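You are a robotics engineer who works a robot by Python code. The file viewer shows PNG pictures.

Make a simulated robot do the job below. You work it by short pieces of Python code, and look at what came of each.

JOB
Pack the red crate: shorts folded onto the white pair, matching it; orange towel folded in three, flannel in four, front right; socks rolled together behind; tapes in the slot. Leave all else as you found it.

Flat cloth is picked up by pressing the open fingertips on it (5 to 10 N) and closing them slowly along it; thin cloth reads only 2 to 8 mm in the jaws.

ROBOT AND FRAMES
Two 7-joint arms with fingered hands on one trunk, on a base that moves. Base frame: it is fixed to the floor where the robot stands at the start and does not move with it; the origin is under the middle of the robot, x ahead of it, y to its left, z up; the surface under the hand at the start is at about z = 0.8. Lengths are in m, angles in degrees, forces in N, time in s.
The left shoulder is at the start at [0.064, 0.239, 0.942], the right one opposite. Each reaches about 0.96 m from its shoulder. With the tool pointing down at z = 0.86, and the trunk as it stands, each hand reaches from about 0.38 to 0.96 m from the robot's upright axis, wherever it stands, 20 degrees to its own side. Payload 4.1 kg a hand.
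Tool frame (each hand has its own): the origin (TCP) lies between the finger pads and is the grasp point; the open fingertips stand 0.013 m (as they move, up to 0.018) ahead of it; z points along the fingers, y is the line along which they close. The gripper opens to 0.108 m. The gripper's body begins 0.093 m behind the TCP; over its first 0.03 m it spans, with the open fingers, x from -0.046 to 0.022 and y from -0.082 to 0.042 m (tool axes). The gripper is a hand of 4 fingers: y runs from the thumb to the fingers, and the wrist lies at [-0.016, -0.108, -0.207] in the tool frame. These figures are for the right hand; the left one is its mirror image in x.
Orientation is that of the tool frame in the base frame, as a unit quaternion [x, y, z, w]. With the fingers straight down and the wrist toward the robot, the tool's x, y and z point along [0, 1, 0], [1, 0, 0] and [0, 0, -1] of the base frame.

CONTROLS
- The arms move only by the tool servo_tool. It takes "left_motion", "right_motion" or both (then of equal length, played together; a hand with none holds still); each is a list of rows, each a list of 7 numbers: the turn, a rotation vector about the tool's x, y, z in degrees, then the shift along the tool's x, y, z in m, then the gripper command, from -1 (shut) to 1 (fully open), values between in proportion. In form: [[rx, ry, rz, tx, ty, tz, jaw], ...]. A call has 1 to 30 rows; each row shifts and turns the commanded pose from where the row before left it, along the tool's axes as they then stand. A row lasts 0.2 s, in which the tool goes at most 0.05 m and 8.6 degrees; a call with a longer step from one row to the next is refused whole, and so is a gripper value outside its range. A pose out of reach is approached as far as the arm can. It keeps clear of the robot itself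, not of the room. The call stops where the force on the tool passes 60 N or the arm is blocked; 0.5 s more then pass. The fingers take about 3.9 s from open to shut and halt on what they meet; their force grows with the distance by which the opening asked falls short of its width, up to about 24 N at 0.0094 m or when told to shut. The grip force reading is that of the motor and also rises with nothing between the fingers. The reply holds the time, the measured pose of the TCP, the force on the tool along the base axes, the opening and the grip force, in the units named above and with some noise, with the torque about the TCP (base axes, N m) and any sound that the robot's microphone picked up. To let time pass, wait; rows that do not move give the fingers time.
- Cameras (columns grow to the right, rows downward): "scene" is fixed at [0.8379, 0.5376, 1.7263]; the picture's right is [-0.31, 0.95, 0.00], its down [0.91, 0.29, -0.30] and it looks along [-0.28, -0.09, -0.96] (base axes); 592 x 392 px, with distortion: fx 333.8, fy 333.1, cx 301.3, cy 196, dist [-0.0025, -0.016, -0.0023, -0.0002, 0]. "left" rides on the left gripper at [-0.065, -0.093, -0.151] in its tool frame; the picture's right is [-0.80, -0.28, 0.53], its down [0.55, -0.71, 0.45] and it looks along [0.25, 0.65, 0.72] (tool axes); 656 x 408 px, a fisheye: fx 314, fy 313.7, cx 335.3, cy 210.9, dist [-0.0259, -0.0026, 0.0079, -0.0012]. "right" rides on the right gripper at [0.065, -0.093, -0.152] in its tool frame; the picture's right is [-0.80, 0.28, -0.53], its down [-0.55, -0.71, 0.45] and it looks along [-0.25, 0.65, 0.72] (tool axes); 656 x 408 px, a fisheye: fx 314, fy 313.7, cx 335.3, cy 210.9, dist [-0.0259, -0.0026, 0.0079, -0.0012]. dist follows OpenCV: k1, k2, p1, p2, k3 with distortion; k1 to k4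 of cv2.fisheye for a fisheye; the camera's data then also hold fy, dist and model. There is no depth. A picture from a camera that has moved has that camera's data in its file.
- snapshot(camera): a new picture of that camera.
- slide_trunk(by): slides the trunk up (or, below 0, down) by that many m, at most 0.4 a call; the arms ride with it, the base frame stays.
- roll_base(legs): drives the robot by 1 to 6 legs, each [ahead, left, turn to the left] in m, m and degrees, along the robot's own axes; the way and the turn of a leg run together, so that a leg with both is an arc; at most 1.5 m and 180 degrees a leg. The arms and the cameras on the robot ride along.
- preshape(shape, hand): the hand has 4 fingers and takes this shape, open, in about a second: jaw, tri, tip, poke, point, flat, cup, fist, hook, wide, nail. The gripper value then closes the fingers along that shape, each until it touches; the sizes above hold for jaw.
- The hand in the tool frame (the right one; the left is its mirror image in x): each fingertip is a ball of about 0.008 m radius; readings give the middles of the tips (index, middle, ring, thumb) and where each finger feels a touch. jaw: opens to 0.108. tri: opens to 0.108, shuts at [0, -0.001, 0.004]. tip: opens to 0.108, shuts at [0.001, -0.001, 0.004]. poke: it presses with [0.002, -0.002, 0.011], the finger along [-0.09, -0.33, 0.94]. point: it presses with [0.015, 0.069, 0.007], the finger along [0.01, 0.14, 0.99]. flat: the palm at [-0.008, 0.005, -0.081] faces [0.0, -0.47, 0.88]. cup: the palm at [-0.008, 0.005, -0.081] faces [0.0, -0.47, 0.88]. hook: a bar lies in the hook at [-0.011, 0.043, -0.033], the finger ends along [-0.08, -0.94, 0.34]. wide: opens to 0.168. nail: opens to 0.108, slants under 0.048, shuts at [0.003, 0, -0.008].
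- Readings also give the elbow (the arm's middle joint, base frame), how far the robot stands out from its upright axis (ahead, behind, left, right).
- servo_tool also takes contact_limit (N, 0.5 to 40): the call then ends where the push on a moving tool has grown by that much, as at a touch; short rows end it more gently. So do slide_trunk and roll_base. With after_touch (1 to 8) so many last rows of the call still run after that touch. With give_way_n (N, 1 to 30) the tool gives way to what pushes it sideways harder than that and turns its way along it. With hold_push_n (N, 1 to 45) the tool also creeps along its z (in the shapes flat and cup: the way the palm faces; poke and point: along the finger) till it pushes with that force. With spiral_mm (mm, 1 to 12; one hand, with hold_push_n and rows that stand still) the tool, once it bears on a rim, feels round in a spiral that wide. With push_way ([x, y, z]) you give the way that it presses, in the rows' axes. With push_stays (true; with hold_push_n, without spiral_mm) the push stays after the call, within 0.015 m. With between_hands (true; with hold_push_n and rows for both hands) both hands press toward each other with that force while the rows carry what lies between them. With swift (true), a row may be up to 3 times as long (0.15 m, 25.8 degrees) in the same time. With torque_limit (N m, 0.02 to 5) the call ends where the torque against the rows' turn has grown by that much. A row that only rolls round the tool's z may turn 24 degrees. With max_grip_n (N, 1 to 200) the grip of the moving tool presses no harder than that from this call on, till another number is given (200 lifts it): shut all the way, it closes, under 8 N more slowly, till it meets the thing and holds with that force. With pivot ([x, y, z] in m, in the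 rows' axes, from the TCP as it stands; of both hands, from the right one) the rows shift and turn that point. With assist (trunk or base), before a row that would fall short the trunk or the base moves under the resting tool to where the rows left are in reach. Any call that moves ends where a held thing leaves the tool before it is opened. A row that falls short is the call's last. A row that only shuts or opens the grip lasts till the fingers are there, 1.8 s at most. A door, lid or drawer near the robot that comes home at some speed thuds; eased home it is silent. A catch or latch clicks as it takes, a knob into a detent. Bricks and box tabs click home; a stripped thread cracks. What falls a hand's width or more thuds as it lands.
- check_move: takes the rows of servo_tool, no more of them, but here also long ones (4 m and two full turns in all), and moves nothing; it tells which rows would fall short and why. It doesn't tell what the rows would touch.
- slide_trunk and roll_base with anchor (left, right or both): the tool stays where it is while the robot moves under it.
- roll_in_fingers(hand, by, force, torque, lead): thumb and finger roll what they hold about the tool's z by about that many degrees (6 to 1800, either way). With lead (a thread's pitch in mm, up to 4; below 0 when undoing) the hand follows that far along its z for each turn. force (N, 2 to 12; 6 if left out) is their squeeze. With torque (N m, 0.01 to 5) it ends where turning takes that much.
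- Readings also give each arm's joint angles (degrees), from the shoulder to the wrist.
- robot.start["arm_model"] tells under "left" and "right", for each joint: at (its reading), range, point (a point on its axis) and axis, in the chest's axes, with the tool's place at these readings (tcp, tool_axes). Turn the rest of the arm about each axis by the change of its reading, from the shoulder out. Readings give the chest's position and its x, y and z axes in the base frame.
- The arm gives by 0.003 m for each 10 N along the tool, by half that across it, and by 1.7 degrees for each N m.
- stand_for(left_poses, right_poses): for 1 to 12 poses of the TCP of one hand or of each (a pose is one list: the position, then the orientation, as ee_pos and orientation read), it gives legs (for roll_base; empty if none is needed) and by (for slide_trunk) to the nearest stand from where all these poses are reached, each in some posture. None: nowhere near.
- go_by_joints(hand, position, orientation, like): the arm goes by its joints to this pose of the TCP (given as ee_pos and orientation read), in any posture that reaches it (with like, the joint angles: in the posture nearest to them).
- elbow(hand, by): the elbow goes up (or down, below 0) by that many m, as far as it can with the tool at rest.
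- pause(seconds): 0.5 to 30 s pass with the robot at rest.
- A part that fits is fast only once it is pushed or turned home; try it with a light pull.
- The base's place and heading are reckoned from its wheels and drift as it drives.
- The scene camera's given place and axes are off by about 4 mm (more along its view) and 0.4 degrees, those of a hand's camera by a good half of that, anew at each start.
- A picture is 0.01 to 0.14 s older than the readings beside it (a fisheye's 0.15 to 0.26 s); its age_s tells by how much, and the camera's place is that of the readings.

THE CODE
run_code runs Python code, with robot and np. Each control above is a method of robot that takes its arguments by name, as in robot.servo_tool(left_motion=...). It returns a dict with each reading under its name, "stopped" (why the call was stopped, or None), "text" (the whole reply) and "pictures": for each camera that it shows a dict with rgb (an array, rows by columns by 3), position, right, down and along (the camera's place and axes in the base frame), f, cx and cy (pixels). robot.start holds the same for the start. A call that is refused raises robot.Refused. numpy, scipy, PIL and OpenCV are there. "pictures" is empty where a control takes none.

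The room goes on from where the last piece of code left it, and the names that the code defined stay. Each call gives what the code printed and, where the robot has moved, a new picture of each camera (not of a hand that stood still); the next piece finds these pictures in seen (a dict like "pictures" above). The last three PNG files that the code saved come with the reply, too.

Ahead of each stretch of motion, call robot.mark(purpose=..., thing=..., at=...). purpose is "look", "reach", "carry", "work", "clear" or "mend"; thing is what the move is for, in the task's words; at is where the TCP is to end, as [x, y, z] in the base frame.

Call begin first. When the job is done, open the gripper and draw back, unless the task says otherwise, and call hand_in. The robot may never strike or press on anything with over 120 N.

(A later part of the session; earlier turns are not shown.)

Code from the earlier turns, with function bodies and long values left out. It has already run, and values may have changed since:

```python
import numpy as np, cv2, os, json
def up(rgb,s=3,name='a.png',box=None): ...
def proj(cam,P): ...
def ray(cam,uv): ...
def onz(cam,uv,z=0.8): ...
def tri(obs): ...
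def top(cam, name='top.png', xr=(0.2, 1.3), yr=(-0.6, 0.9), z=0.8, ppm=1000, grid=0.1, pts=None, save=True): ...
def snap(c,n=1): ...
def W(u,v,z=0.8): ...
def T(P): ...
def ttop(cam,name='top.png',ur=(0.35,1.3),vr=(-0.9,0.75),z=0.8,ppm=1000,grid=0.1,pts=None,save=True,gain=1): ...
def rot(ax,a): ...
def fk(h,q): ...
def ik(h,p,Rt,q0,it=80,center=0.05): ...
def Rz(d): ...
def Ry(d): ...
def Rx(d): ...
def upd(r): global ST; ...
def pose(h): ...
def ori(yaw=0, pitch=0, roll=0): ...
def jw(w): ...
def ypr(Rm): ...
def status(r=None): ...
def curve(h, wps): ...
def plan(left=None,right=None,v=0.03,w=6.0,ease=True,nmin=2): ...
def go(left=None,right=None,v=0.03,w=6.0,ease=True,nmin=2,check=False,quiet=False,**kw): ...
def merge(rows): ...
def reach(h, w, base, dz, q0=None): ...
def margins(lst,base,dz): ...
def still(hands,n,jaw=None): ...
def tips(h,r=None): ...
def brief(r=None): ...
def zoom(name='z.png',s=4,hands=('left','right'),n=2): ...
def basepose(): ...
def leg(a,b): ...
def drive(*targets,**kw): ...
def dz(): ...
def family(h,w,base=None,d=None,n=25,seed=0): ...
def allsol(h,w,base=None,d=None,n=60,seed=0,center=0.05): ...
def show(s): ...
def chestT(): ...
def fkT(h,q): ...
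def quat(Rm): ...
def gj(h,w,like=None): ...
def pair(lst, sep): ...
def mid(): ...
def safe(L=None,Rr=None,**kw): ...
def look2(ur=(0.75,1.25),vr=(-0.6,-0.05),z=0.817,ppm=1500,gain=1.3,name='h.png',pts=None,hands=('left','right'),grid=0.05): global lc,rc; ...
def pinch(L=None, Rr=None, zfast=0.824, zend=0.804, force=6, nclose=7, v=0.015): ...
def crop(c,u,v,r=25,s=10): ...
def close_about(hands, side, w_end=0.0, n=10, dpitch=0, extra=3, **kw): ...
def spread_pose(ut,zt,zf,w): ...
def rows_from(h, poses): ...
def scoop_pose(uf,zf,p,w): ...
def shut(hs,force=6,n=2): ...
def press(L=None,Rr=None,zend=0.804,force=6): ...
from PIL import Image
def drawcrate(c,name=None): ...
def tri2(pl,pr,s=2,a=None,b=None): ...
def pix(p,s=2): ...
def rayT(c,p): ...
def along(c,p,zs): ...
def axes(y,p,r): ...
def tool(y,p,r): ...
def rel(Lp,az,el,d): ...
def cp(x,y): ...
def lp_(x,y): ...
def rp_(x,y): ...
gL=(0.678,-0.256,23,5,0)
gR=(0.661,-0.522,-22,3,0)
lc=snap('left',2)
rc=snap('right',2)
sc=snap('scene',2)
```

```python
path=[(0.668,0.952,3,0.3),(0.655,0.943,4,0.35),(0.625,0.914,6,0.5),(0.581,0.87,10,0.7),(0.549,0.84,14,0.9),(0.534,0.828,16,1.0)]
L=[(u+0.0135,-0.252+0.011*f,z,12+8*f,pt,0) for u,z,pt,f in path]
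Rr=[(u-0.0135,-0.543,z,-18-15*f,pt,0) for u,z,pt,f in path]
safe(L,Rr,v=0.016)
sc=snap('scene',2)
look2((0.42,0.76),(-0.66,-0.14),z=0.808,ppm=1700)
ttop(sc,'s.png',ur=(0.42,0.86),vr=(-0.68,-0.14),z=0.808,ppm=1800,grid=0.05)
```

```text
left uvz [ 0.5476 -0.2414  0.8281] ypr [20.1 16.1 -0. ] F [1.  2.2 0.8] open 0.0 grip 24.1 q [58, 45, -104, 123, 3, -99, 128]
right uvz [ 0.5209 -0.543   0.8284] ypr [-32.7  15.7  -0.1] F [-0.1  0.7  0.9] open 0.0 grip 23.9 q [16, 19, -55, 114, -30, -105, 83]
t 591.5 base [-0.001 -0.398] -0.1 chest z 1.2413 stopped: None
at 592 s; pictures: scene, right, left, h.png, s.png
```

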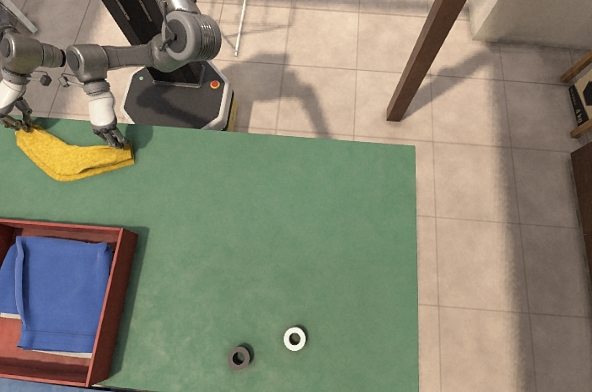

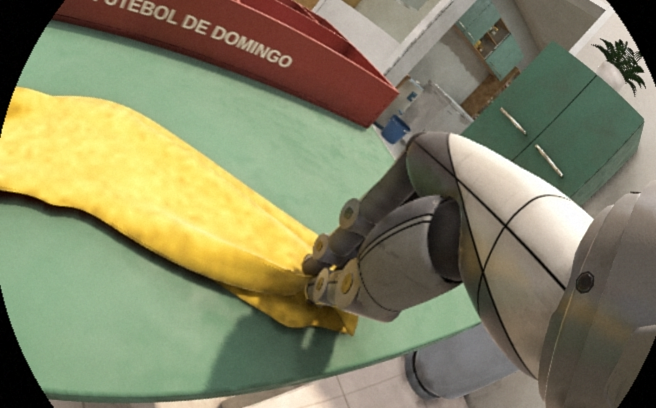

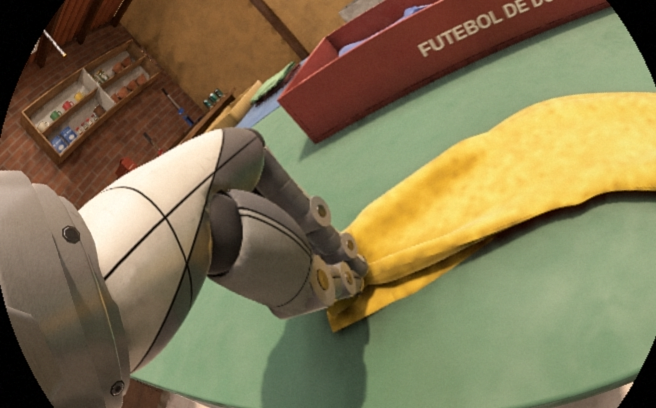

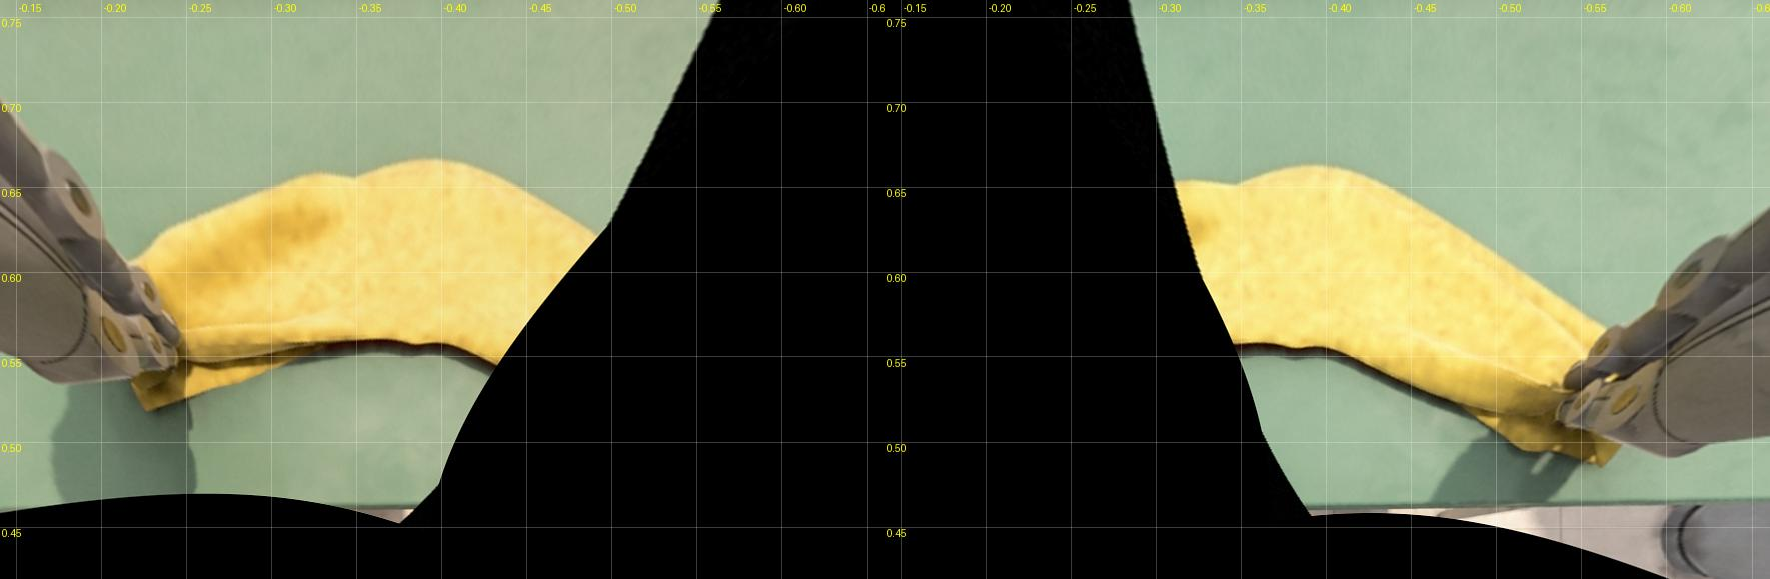

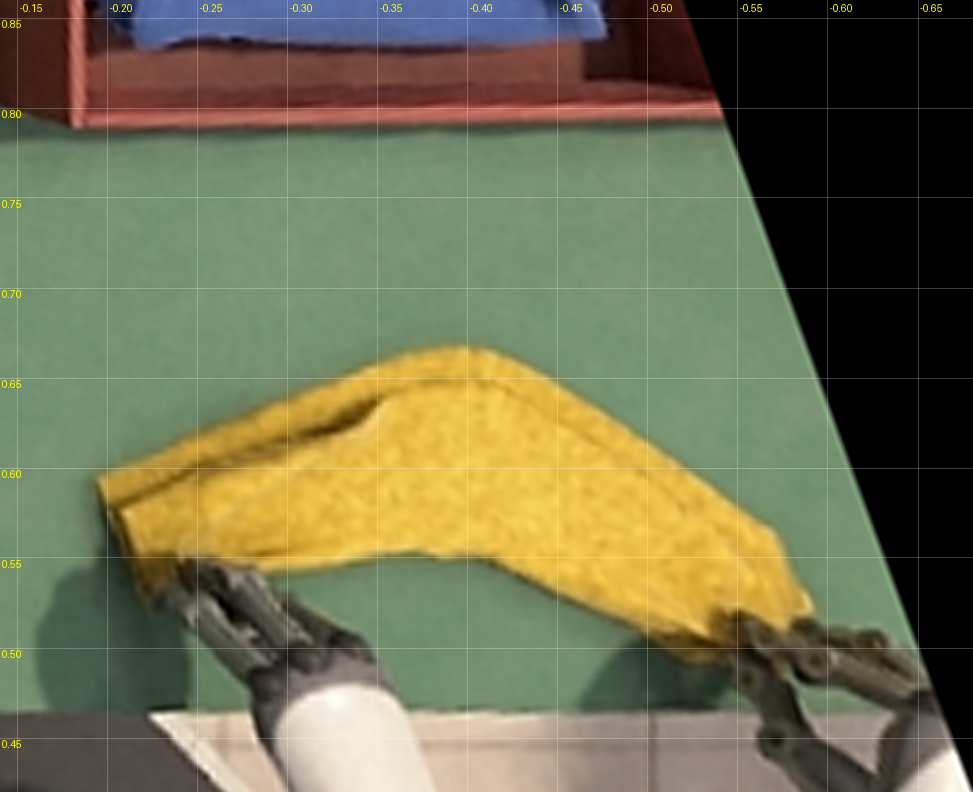

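```python
robot.mark(purpose='clear',thing='socks',at=W(0.53,-0.20,0.93).tolist())
go([(0.546,-0.241,0.826,20,16,0,0.03)],[(0.521,-0.543,0.826,-33,16,0,0.03)],v=0.003,nmin=5,quiet=True)
go([(0.535,-0.245,0.85,20,12,0,0.032)],[(0.515,-0.54,0.85,-33,12,0,0.032)],v=0.012,quiet=True)
robot.mark(purpose='reach',thing='socks',at=W(0.53,-0.57,0.812).tolist())
safe([(0.54,-0.22,0.90,0,0,0,0.032),(0.58,-0.17,0.95,-45,0,0,0.032)],[(0.52,-0.56,0.88,10,5,0,0.036),(0.515,-0.585,0.885,57,5,0,0.04)],v=0.03,w=8)
sc=snap('scene',3)
look2((0.42,0.76),(-0.66,-0.14),z=0.808,ppm=1700)
ttop(sc,'s.png',ur=(0.42,0.76),vr=(-0.68,-0.14),z=0.808,ppm=2200,grid=0.05)
```

```text
left uvz [ 0.5798 -0.1699  0.9504] ypr [-44.8  -0.   -0.3] F [ 0.9 -0.2 -0.1] open 0.0323 grip 0.0 q [84, 76, -111, 124, 46, -23, 48]
right uvz [ 0.5152 -0.5857  0.8857] ypr [56.8  5.1 -0.3] F [-0.8  0.1  0.9] open 0.0394 grip 0.0 q [20, 56, -37, 130, 55, -58, 3]
t 599.7 base [-0.001 -0.398] -0.1 chest z 1.2462 stopped: None
at 600 s; pictures: scene, right, left, h.png, s.png
```

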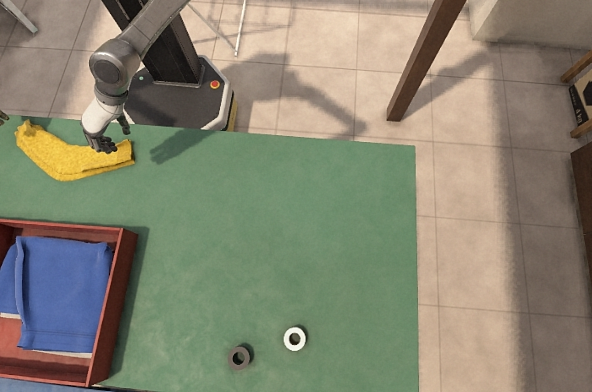

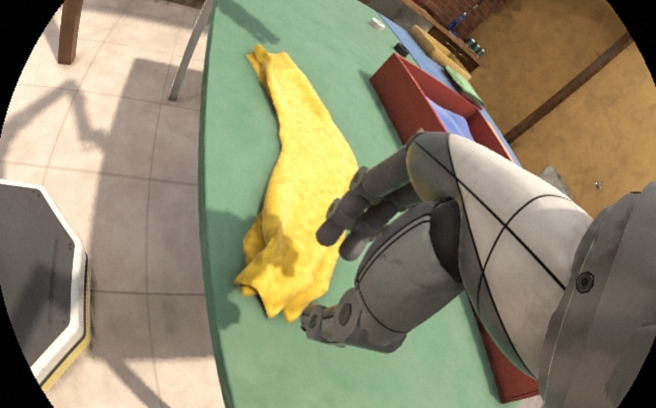

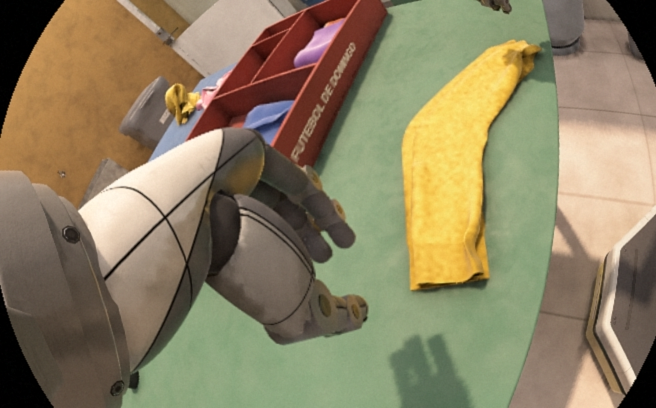

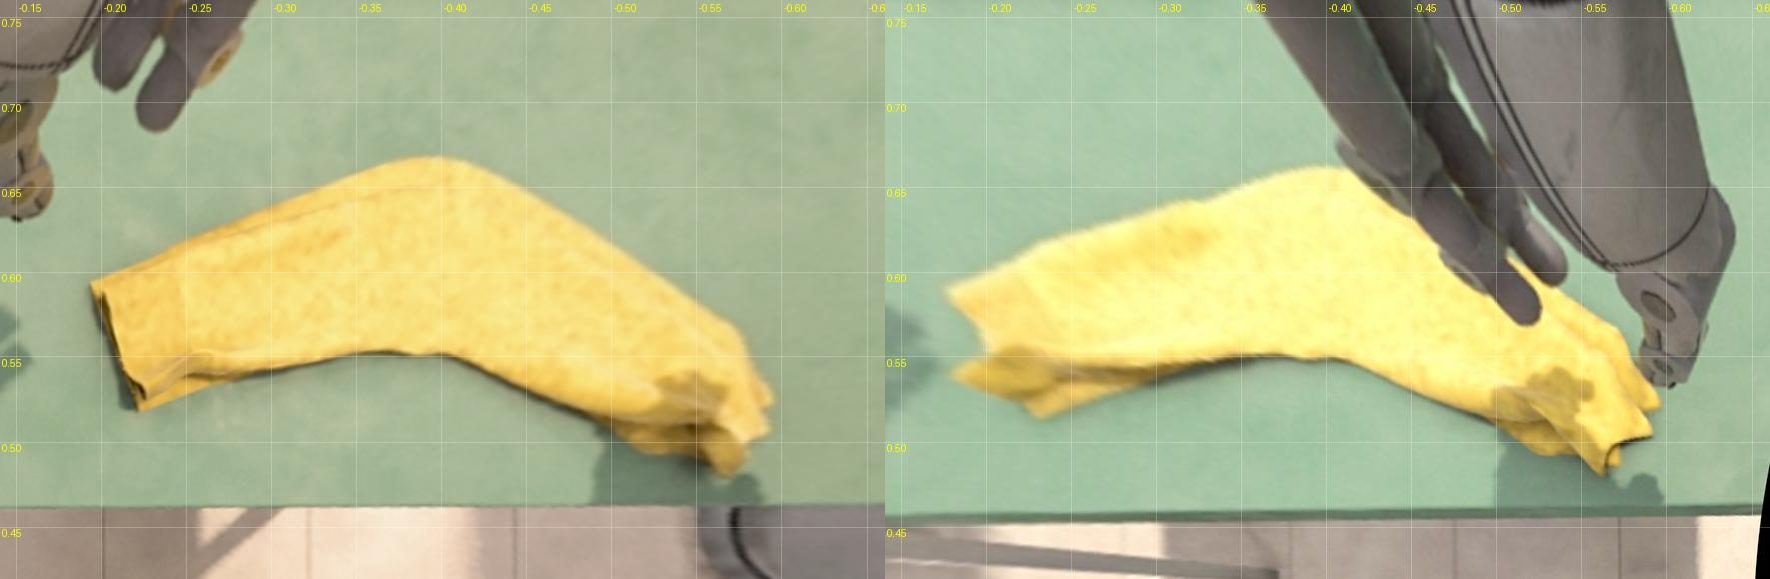

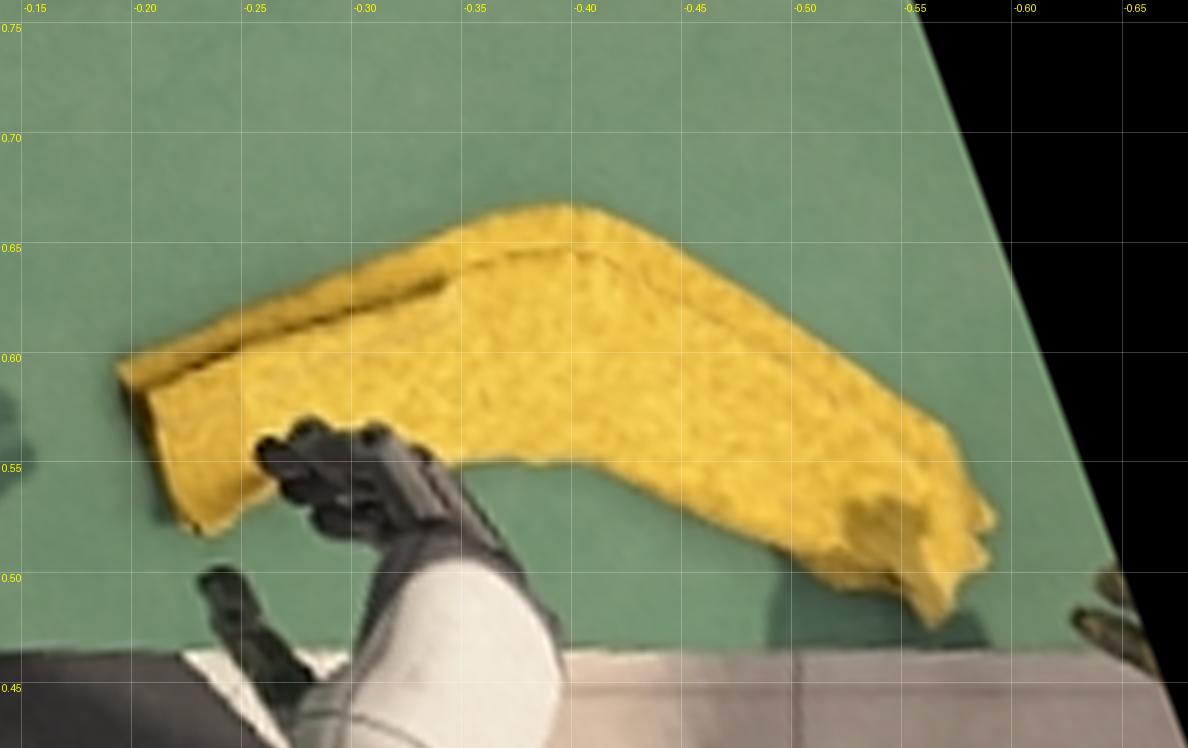

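```python
def sp(o,yaw,s,z,pitch,w=None,lat=0.0,yw=None):
    a=np.radians(yaw)
    t=(o[0]+s*np.cos(a)-lat*np.sin(a),o[1]+s*np.sin(a)+lat*np.cos(a),z,yaw if yw is None else yw,pitch,0)
    return t if w is None else t+(w,)
O=(0.513,-0.585); Y=62
go(None,[sp(O,Y,0.025,0.828,5,0.038)],v=0.02,quiet=True)
g=sp(O,Y,0.025,0,5)
press(None,(g[0],g[1],Y,5,0),0.804,7)
shut(['right'],7,2)
robot.mark(purpose='work',thing='socks',at=W(*sp(O,Y,0.078,0.835,0)[:3]).tolist())
safe(None,[sp(O,Y,0.03,0.845,-5),sp(O,Y,0.048,0.855,-22)],v=0.014)
lc=snap('left',2); rc=snap('right',2)
a=np.array(Image.fromarray(lc['rgb']).crop((430,0,590,140)).resize((933,816),Image.BICUBIC)).astype(float)
b=np.array(Image.fromarray(rc['rgb']).crop((180,170,450,406)).resize((933,816),Image.BICUBIC)).astype(float)
Image.fromarray((255*(np.hstack([a,b])/255)**1.3).astype(np.uint8)).save('f.png')
```

```text
right tips [[0.5298, -0.5335, 0.8145], [0.547, -0.5438, 0.8155], [0.5624, -0.5509, 0.8184], [0.5144, -0.5865, 0.81]]
   left_mean force: [0.63, 0.65, -0.47]
   right_mean force: [-1.8, -0.89, 6.0]
left uvz [ 0.5798 -0.1695  0.9499] ypr [-44.7  -0.   -0.3] F [ 0.7  0.4 -0.5] open 0.0323 grip 0.1 q [84, 76, -111, 124, 46, -23, 48]
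right uvz [ 0.5254 -0.5618  0.8155] ypr [61.9  5.1 -0.2] F [-2.  -0.3  6. ] open 0.0 grip 24.3 q [21, 50, -43, 120, 55, -53, -7]
t 606.8 base [-0.001 -0.398] -0.1 chest z 1.2462 stopped: None
   left_mean force: [0.65, 0.63, -0.45]
   right_mean force: [-1.8, -0.25, 6.11]
left uvz [ 0.5801 -0.1692  0.9498] ypr [-44.7  -0.   -0.3] F [ 0.7  0.5 -0.5] open 0.0323 grip 0.1 q [84, 76, -111, 124, 46, -23, 48]
right uvz [ 0.5355 -0.5421  0.853 ] ypr [ 62.  -21.9   0.2] F [-3.1 -0.3  2.4] open 0.0 grip 24.0 q [42, 43, -53, 116, 57, -84, 8]
t 608.7 base [-0.001 -0.398] -0.1 chest z 1.2462 stopped: None
at 609 s; pictures: scene, right, f.png
```

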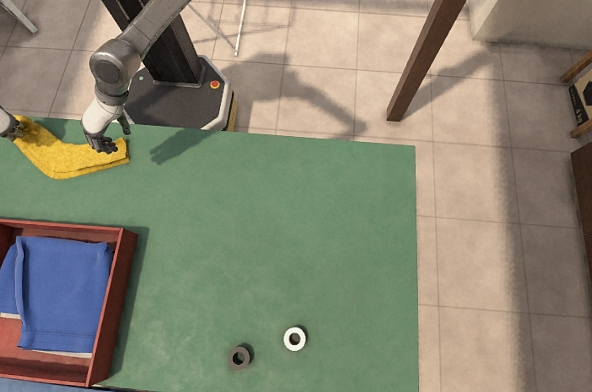

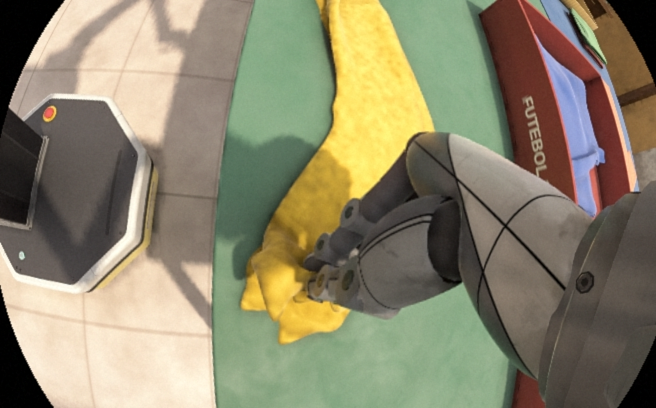

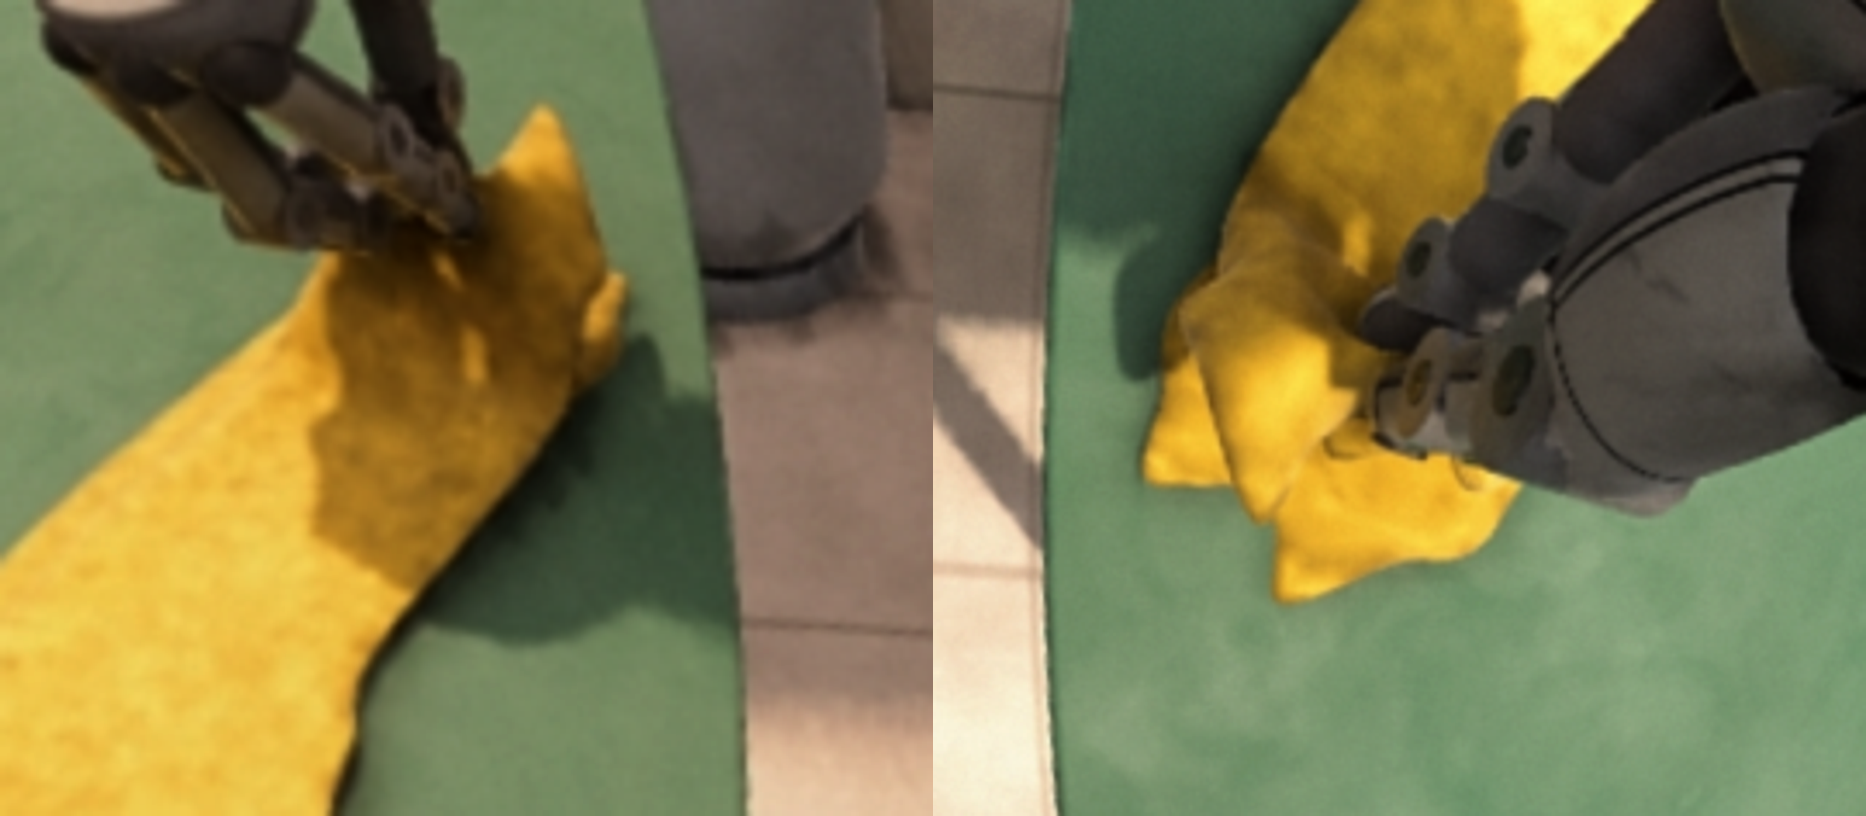

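```python
safe(None,[sp(O,Y,0.068,0.848,-38),sp(O,Y,0.088,0.833,-48)],v=0.012,quiet=True)
go(None,[sp(O,Y,0.088,0.836,-48,0.016)],v=0.003,nmin=4,quiet=True)
go(None,[sp(O,Y,0.115,0.843,-46,0.02)],v=0.012,quiet=True)
robot.mark(purpose='reach',thing='socks',at=W(0.52,-0.58,0.812).tolist())
safe(None,[sp(O,Y,0.11,0.875,-30,0.03),sp(O,Y,0.02,0.88,0,0.036)],v=0.025,w=8)
look2((0.44,0.68),(-0.66,-0.42),z=0.808,ppm=3400,hands=('right',),grid=0.02,gain=1.0)
lc=snap('left',3)
a=np.array(Image.fromarray(lc['rgb']).crop((430,0,590,140)).resize((933,816),Image.BICUBIC)).astype(float)
b=np.array(Image.fromarray(rc['rgb']).crop((170,150,440,386)).resize((933,816),Image.BICUBIC)).astype(float)
Image.fromarray((255*(np.hstack([a,b])/255)**1.5).astype(np.uint8)).save('g.png')
```

```text
left uvz [ 0.5801 -0.1695  0.9497] ypr [-44.7  -0.1  -0.2] F [ 3.   0.5 -0.6] open 0.0323 grip 0.0 q [84, 76, -111, 124, 46, -23, 48]
right uvz [ 0.5221 -0.5681  0.88  ] ypr [61.8 -0.1 -0. ] F [-1.  -0.4  0.5] open 0.0343 grip 0.1 q [26, 53, -40, 127, 58, -64, 0]
t 615.7 base [-0.001 -0.398] -0.1 chest z 1.2462 stopped: None
at 616 s; pictures: scene, right, h.png, g.png
```

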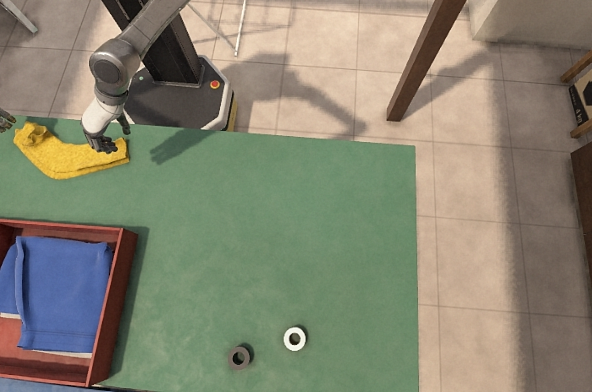

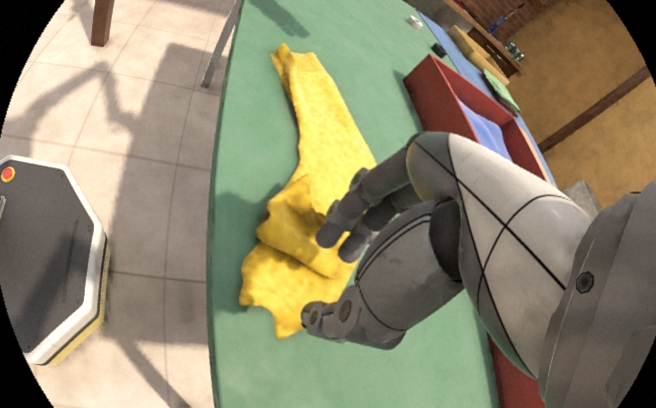

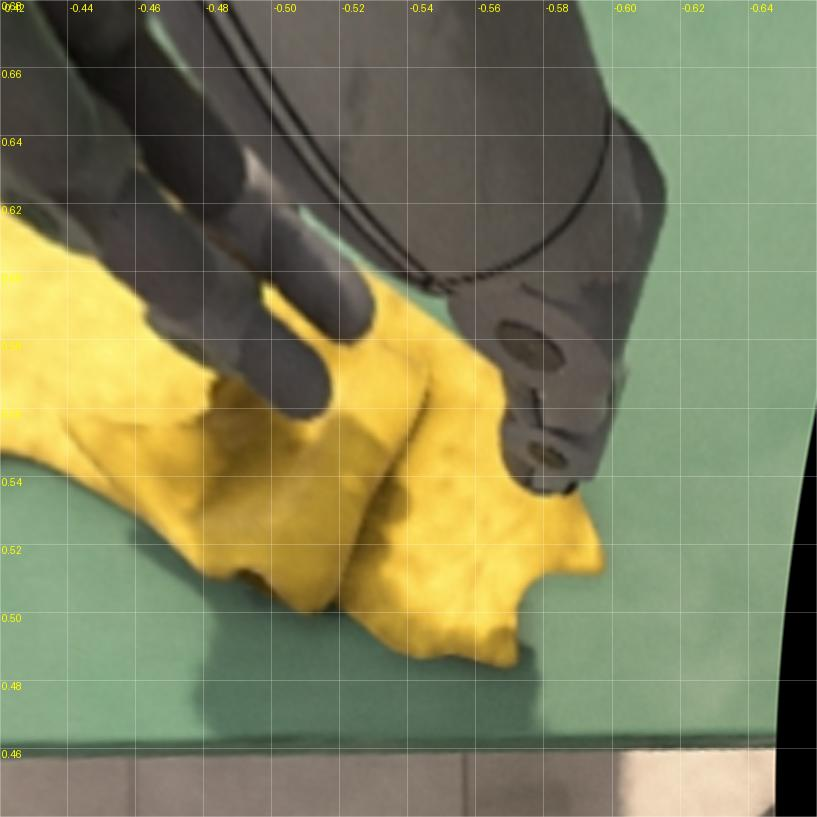

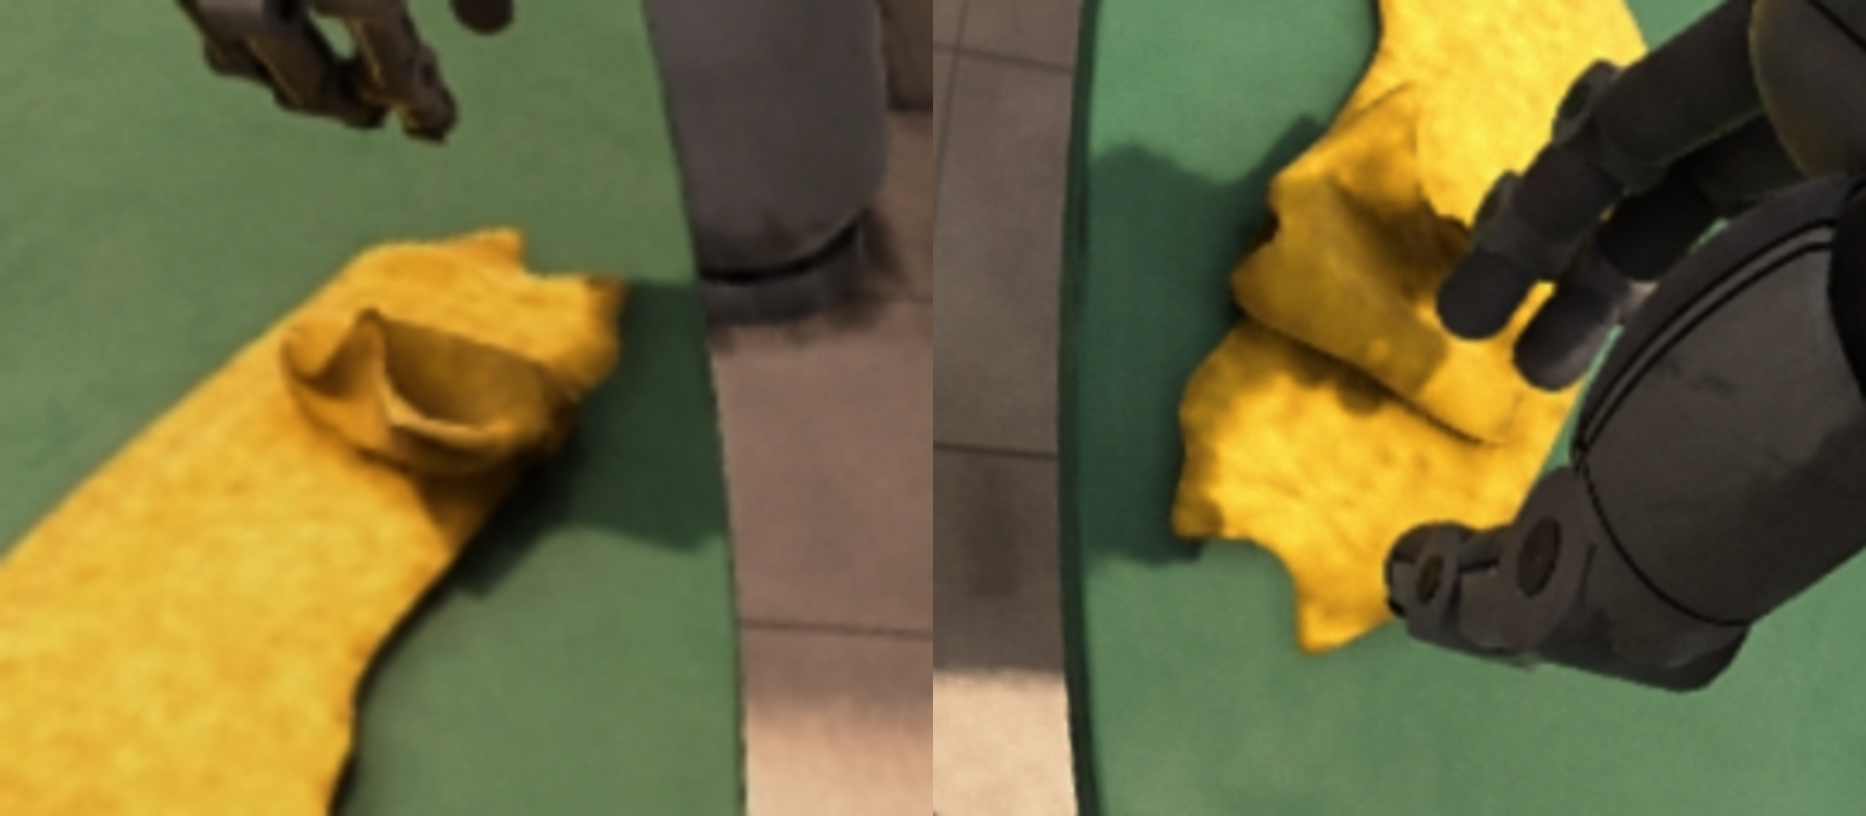

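```python
O=(0.521,-0.588); Y=68
go(None,[sp(O,Y,0.021,0.826,3,0.032)],v=0.018,quiet=True)
g=sp(O,Y,0.022,0,3)
press(None,(g[0],g[1],Y,3,0),0.804,7)
shut(['right'],7,2)
robot.mark(purpose='work',thing='socks',at=W(*sp(O,Y,0.09,0.842,0)[:3]).tolist())
safe(None,[sp(O,Y,0.028,0.848,-6),sp(O,Y,0.05,0.862,-26),sp(O,Y,0.075,0.856,-42),sp(O,Y,0.092,0.843,-52)],v=0.014)
lc=snap('left',3); rc=snap('right',3)
def both(name='f.png',lbox=(430,0,590,140),rbox=(170,150,440,386),gam=1.5):
    a=np.array(Image.fromarray(lc['rgb']).crop(lbox).resize((933,816),Image.BICUBIC)).astype(float)
    b=np.array(Image.fromarray(rc['rgb']).crop(rbox).resize((933,816),Image.BICUBIC)).astype(float)
    Image.fromarray((255*(np.hstack([a,b])/255)**gam).astype(np.uint8)).save(name)
both(rbox=(170,172,440,408))
```

```text
right tips [[0.53, -0.5419, 0.8119], [0.5479, -0.5488, 0.8119], [0.5649, -0.5552, 0.815], [0.5218, -0.5912, 0.8109]]
   left_mean force: [1.7, 0.14, -0.02]
   right_mean force: [0.42, -0.64, 5.8]
left uvz [ 0.5798 -0.1695  0.9499] ypr [-44.7  -0.   -0.3] F [ 1.8 -0.6 -0.5] open 0.0323 grip 0.0 q [84, 76, -111, 124, 46, -23, 48]
right uvz [ 0.5296 -0.5676  0.8146] ypr [67.9  3.1 -0.6] F [ 0.9 -0.7  6.8] open 0.0 grip 23.6 q [24, 50, -44, 118, 62, -55, -15]
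t 622.7 base [-0.001 -0.398] -0.1 chest z 1.2462 stopped: None
   left_mean force: [1.87, -0.17, -0.53]
   right_mean force: [1.3, -0.66, 6.92]
left uvz [ 0.5802 -0.1688  0.9497] ypr [-44.7  -0.   -0.3] F [ 1.  -0.1 -0.5] open 0.0323 grip 0.0 q [84, 76, -111, 124, 46, -23, 48]
right uvz [ 0.5549 -0.5024  0.8405] ypr [ 68.4 -52.3   0.4] F [-1.7  1.3  1.3] open 0.0 grip 23.9 q [60, 26, -71, 92, 67, -101, 7]
t 625.9 base [-0.001 -0.398] -0.1 chest z 1.2454 stopped: None
at 626 s; pictures: scene, right, f.png
```

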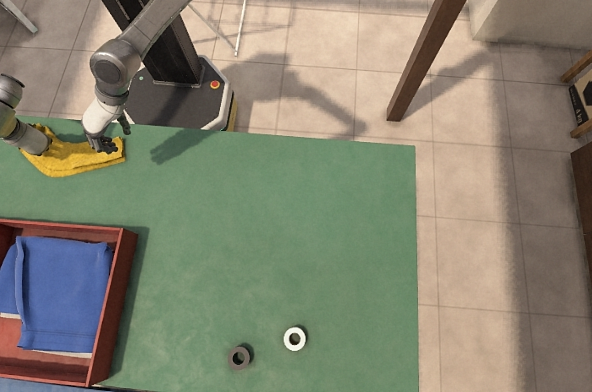

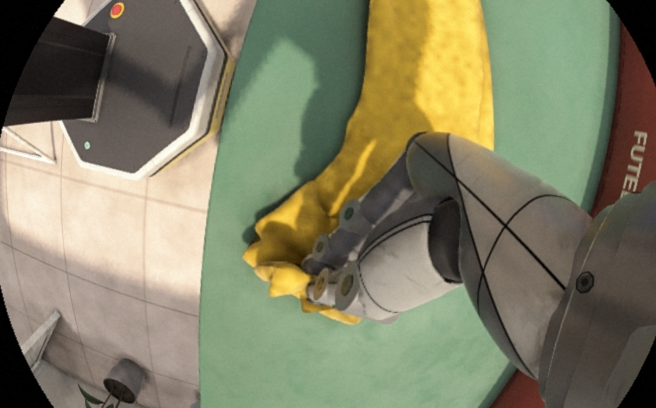

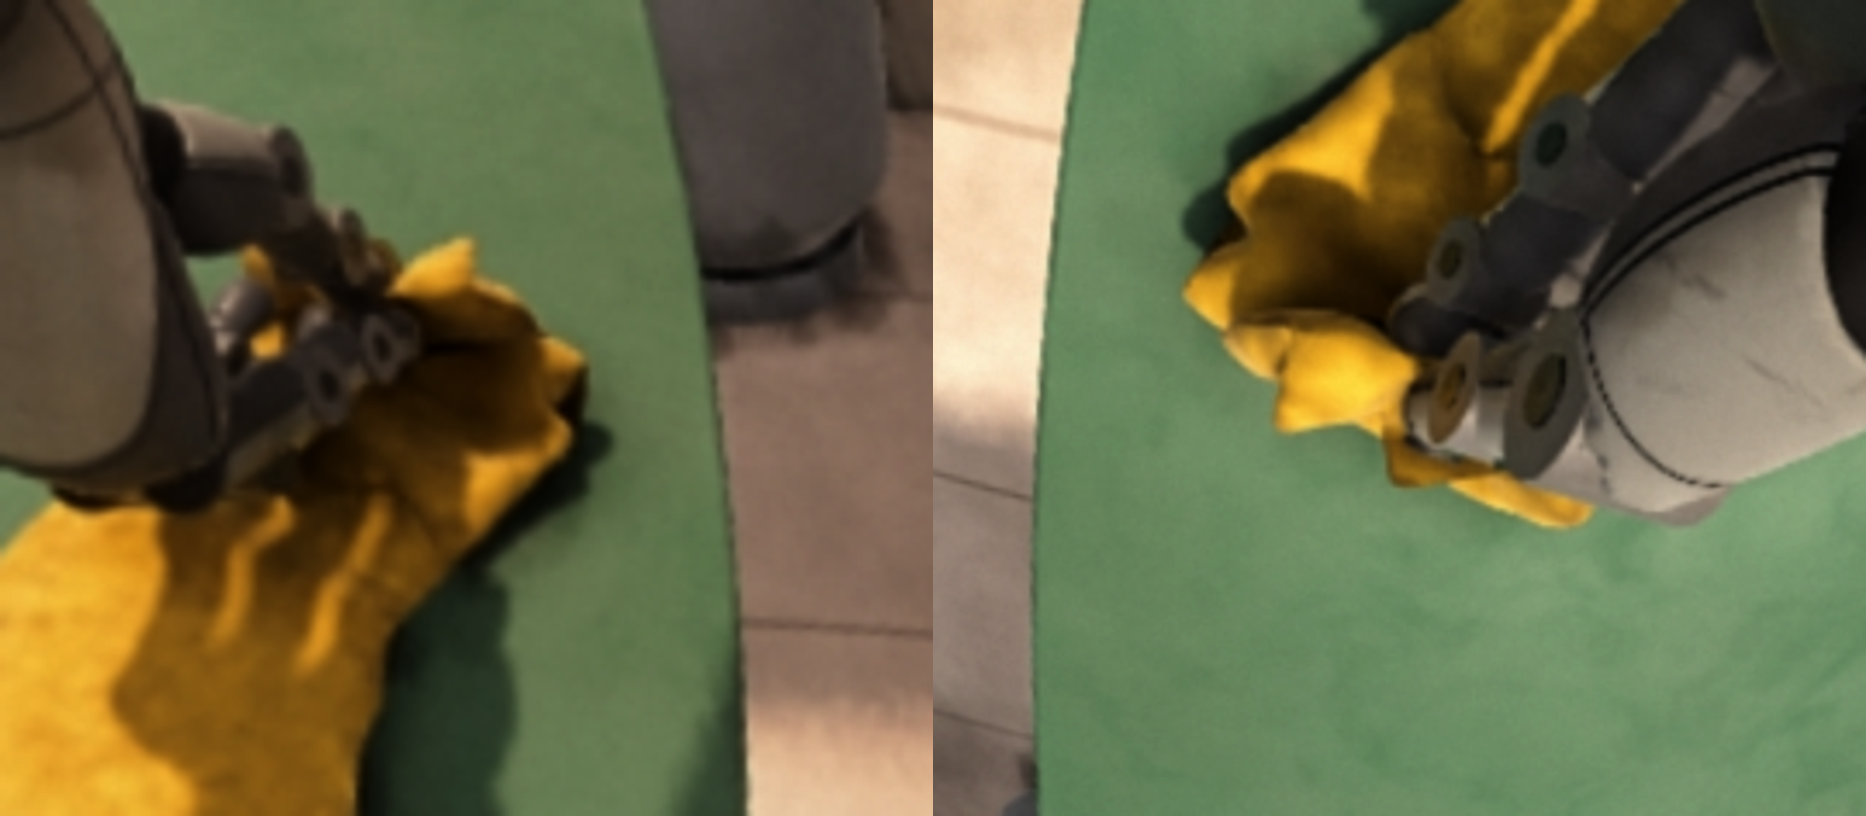

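```python
safe(None,[sp(O,Y,0.112,0.836,-54)],v=0.008,quiet=True)
go(None,[sp(O,Y,0.112,0.839,-54,0.014)],v=0.003,nmin=4,quiet=True)
go(None,[sp(O,Y,0.14,0.845,-52,0.018)],v=0.012,quiet=True)
robot.mark(purpose='reach',thing='socks',at=W(0.545,-0.52,0.815).tolist())
safe(None,[sp(O,Y,0.135,0.878,-34,0.035),sp(O,Y,0.055,0.885,5,0.055)],v=0.025,w=8)
look2((0.44,0.68),(-0.62,-0.38),z=0.812,ppm=3400,hands=('right',),grid=0.02,gain=1.0)
lc=snap('left',3)
both('g.png',lbox=(420,0,580,140))
```

```text
left uvz [ 0.5803 -0.1694  0.9496] ypr [-44.7  -0.1  -0.2] F [ 1.3  1.8 -1. ] open 0.0323 grip 0.0 q [84, 76, -111, 124, 46, -23, 48]
right uvz [ 0.5414 -0.5377  0.8851] ypr [67.9  4.9  0. ] F [-1.1 -0.4  2.2] open 0.0541 grip 0.0 q [31, 52, -44, 123, 64, -58, -7]
t 633.1 base [-0.001 -0.398] -0.1 chest z 1.2454 stopped: None
at 633 s; pictures: scene, right, h.png, g.png
```

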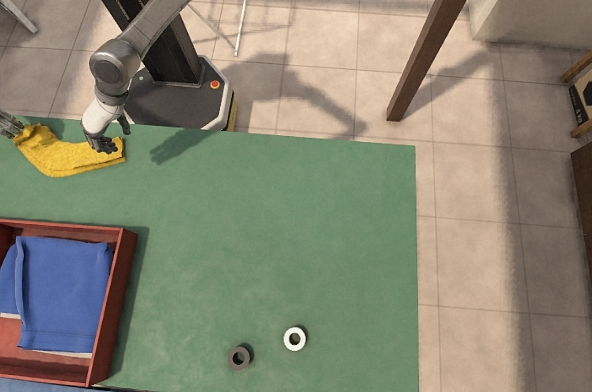

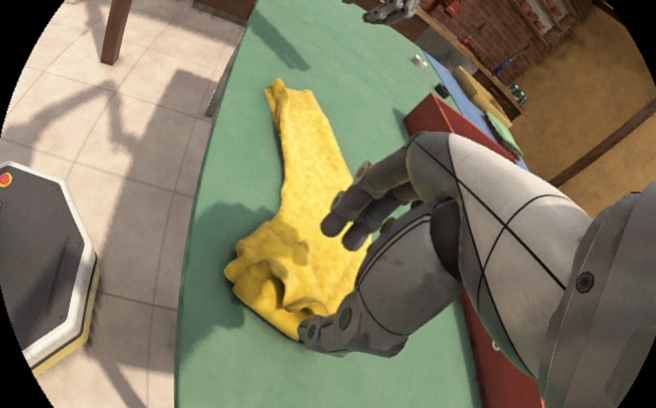

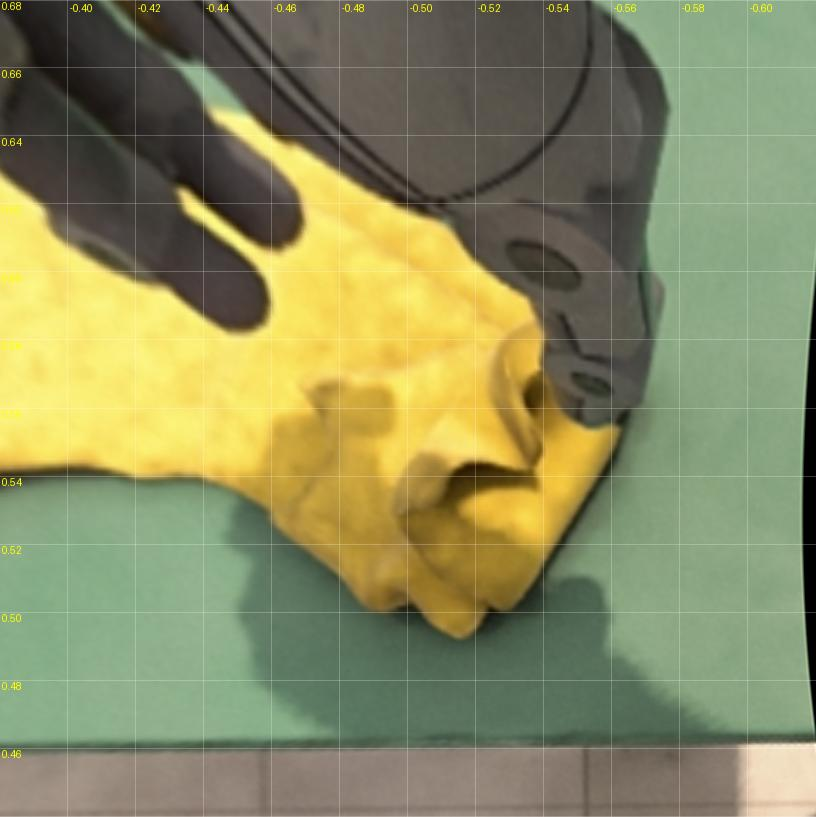

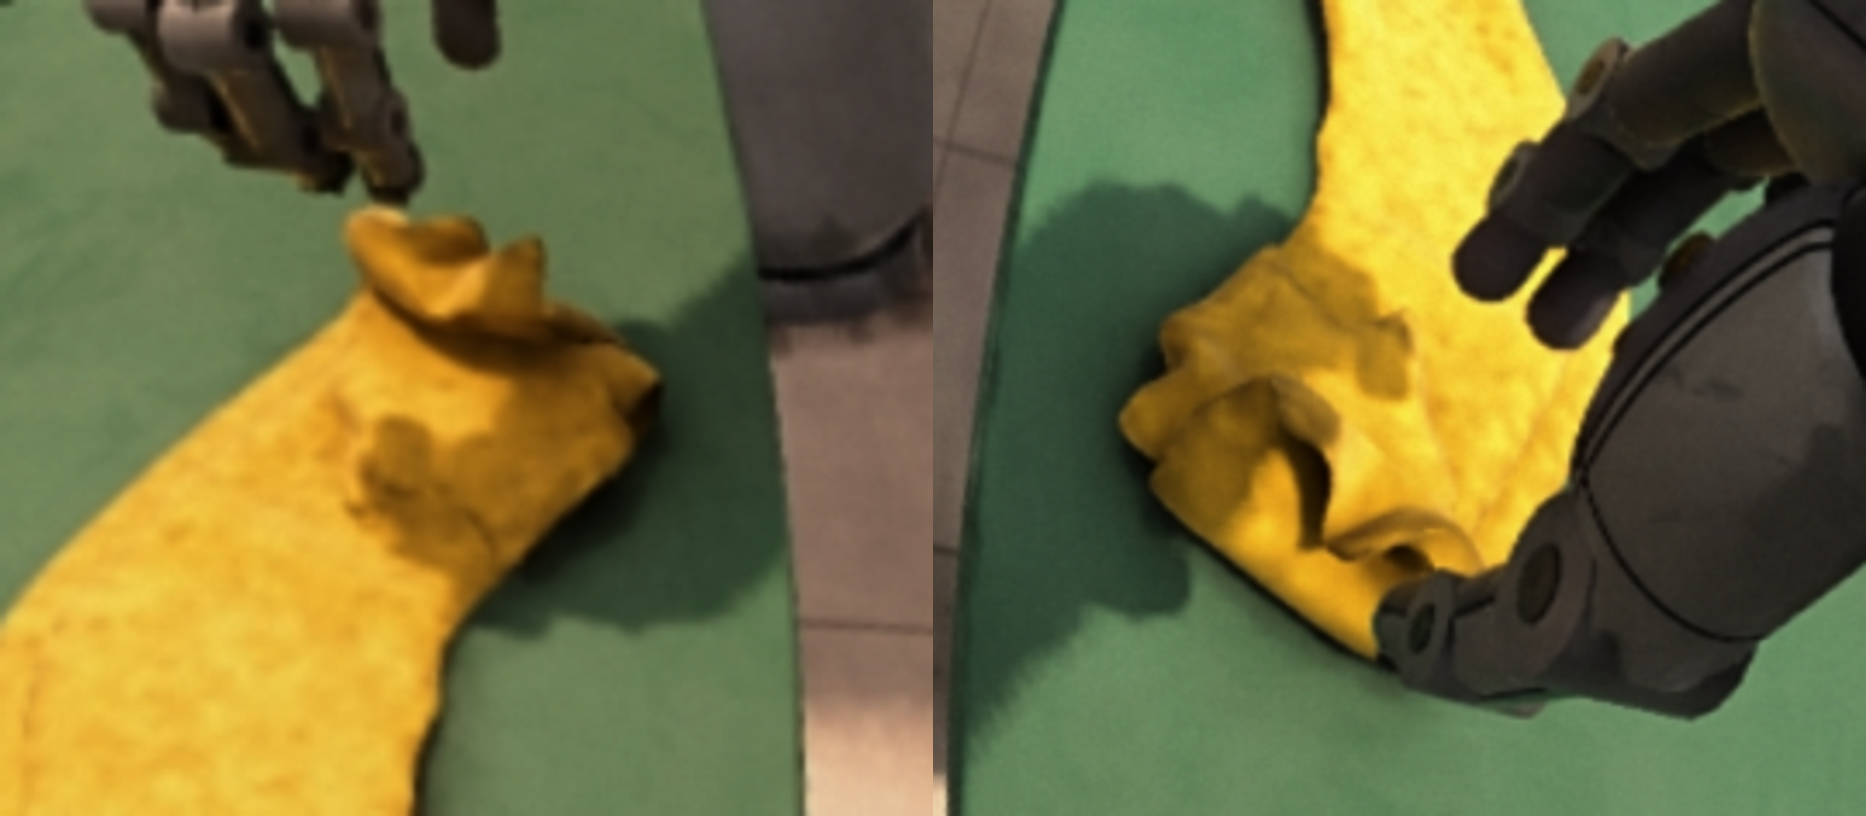

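```python
def thumbpose(o,yaw,st,zt,pitch,w,lat=0.0):
    p_=np.radians(pitch); ty=-(w/2+0.0085); tz=0.003
    ds=ty*np.cos(p_)+tz*np.sin(p_); dz_=ty*np.sin(p_)-tz*np.cos(p_)
    return sp(o,yaw,st-ds,zt-dz_,pitch,w,lat)
O=(0.533,-0.549); Y=60
robot.mark(purpose='reach',thing='socks',at=W(0.545,-0.528,0.818).tolist())
safe(None,[thumbpose(O,Y,-0.05,0.84,8,0.04),thumbpose(O,Y,-0.042,0.823,10,0.04),thumbpose(O,Y,-0.022,0.816,11,0.04),thumbpose(O,Y,-0.014,0.8105,11,0.04)],v=0.012)
print(tips('right'))
lc=snap('left',3); rc=snap('right',3)
both('f.png',lbox=(420,0,580,140))
```

```text
left uvz [ 0.5799 -0.1695  0.9498] ypr [-44.7  -0.   -0.3] F [ 1.6  1.8 -0.6] open 0.0323 grip 0.1 q [84, 76, -111, 124, 46, -23, 48]
right uvz [ 0.5394 -0.5373  0.8185] ypr [60.1 10.8 -0. ] F [-0.3 -0.4  3.4] open 0.0405 grip 0.1 q [20, 48, -44, 119, 52, -47, -6]
t 635.8 base [-0.001 -0.398] -0.1 chest z 1.2455 stopped: None
[[ 0.5462 -0.5079  0.8193]
 [ 0.5609 -0.5192  0.8192]
 [ 0.5775 -0.5276  0.8242]
 [ 0.5279 -0.5619  0.8102]]
at 636 s; pictures: scene, right, f.png
```

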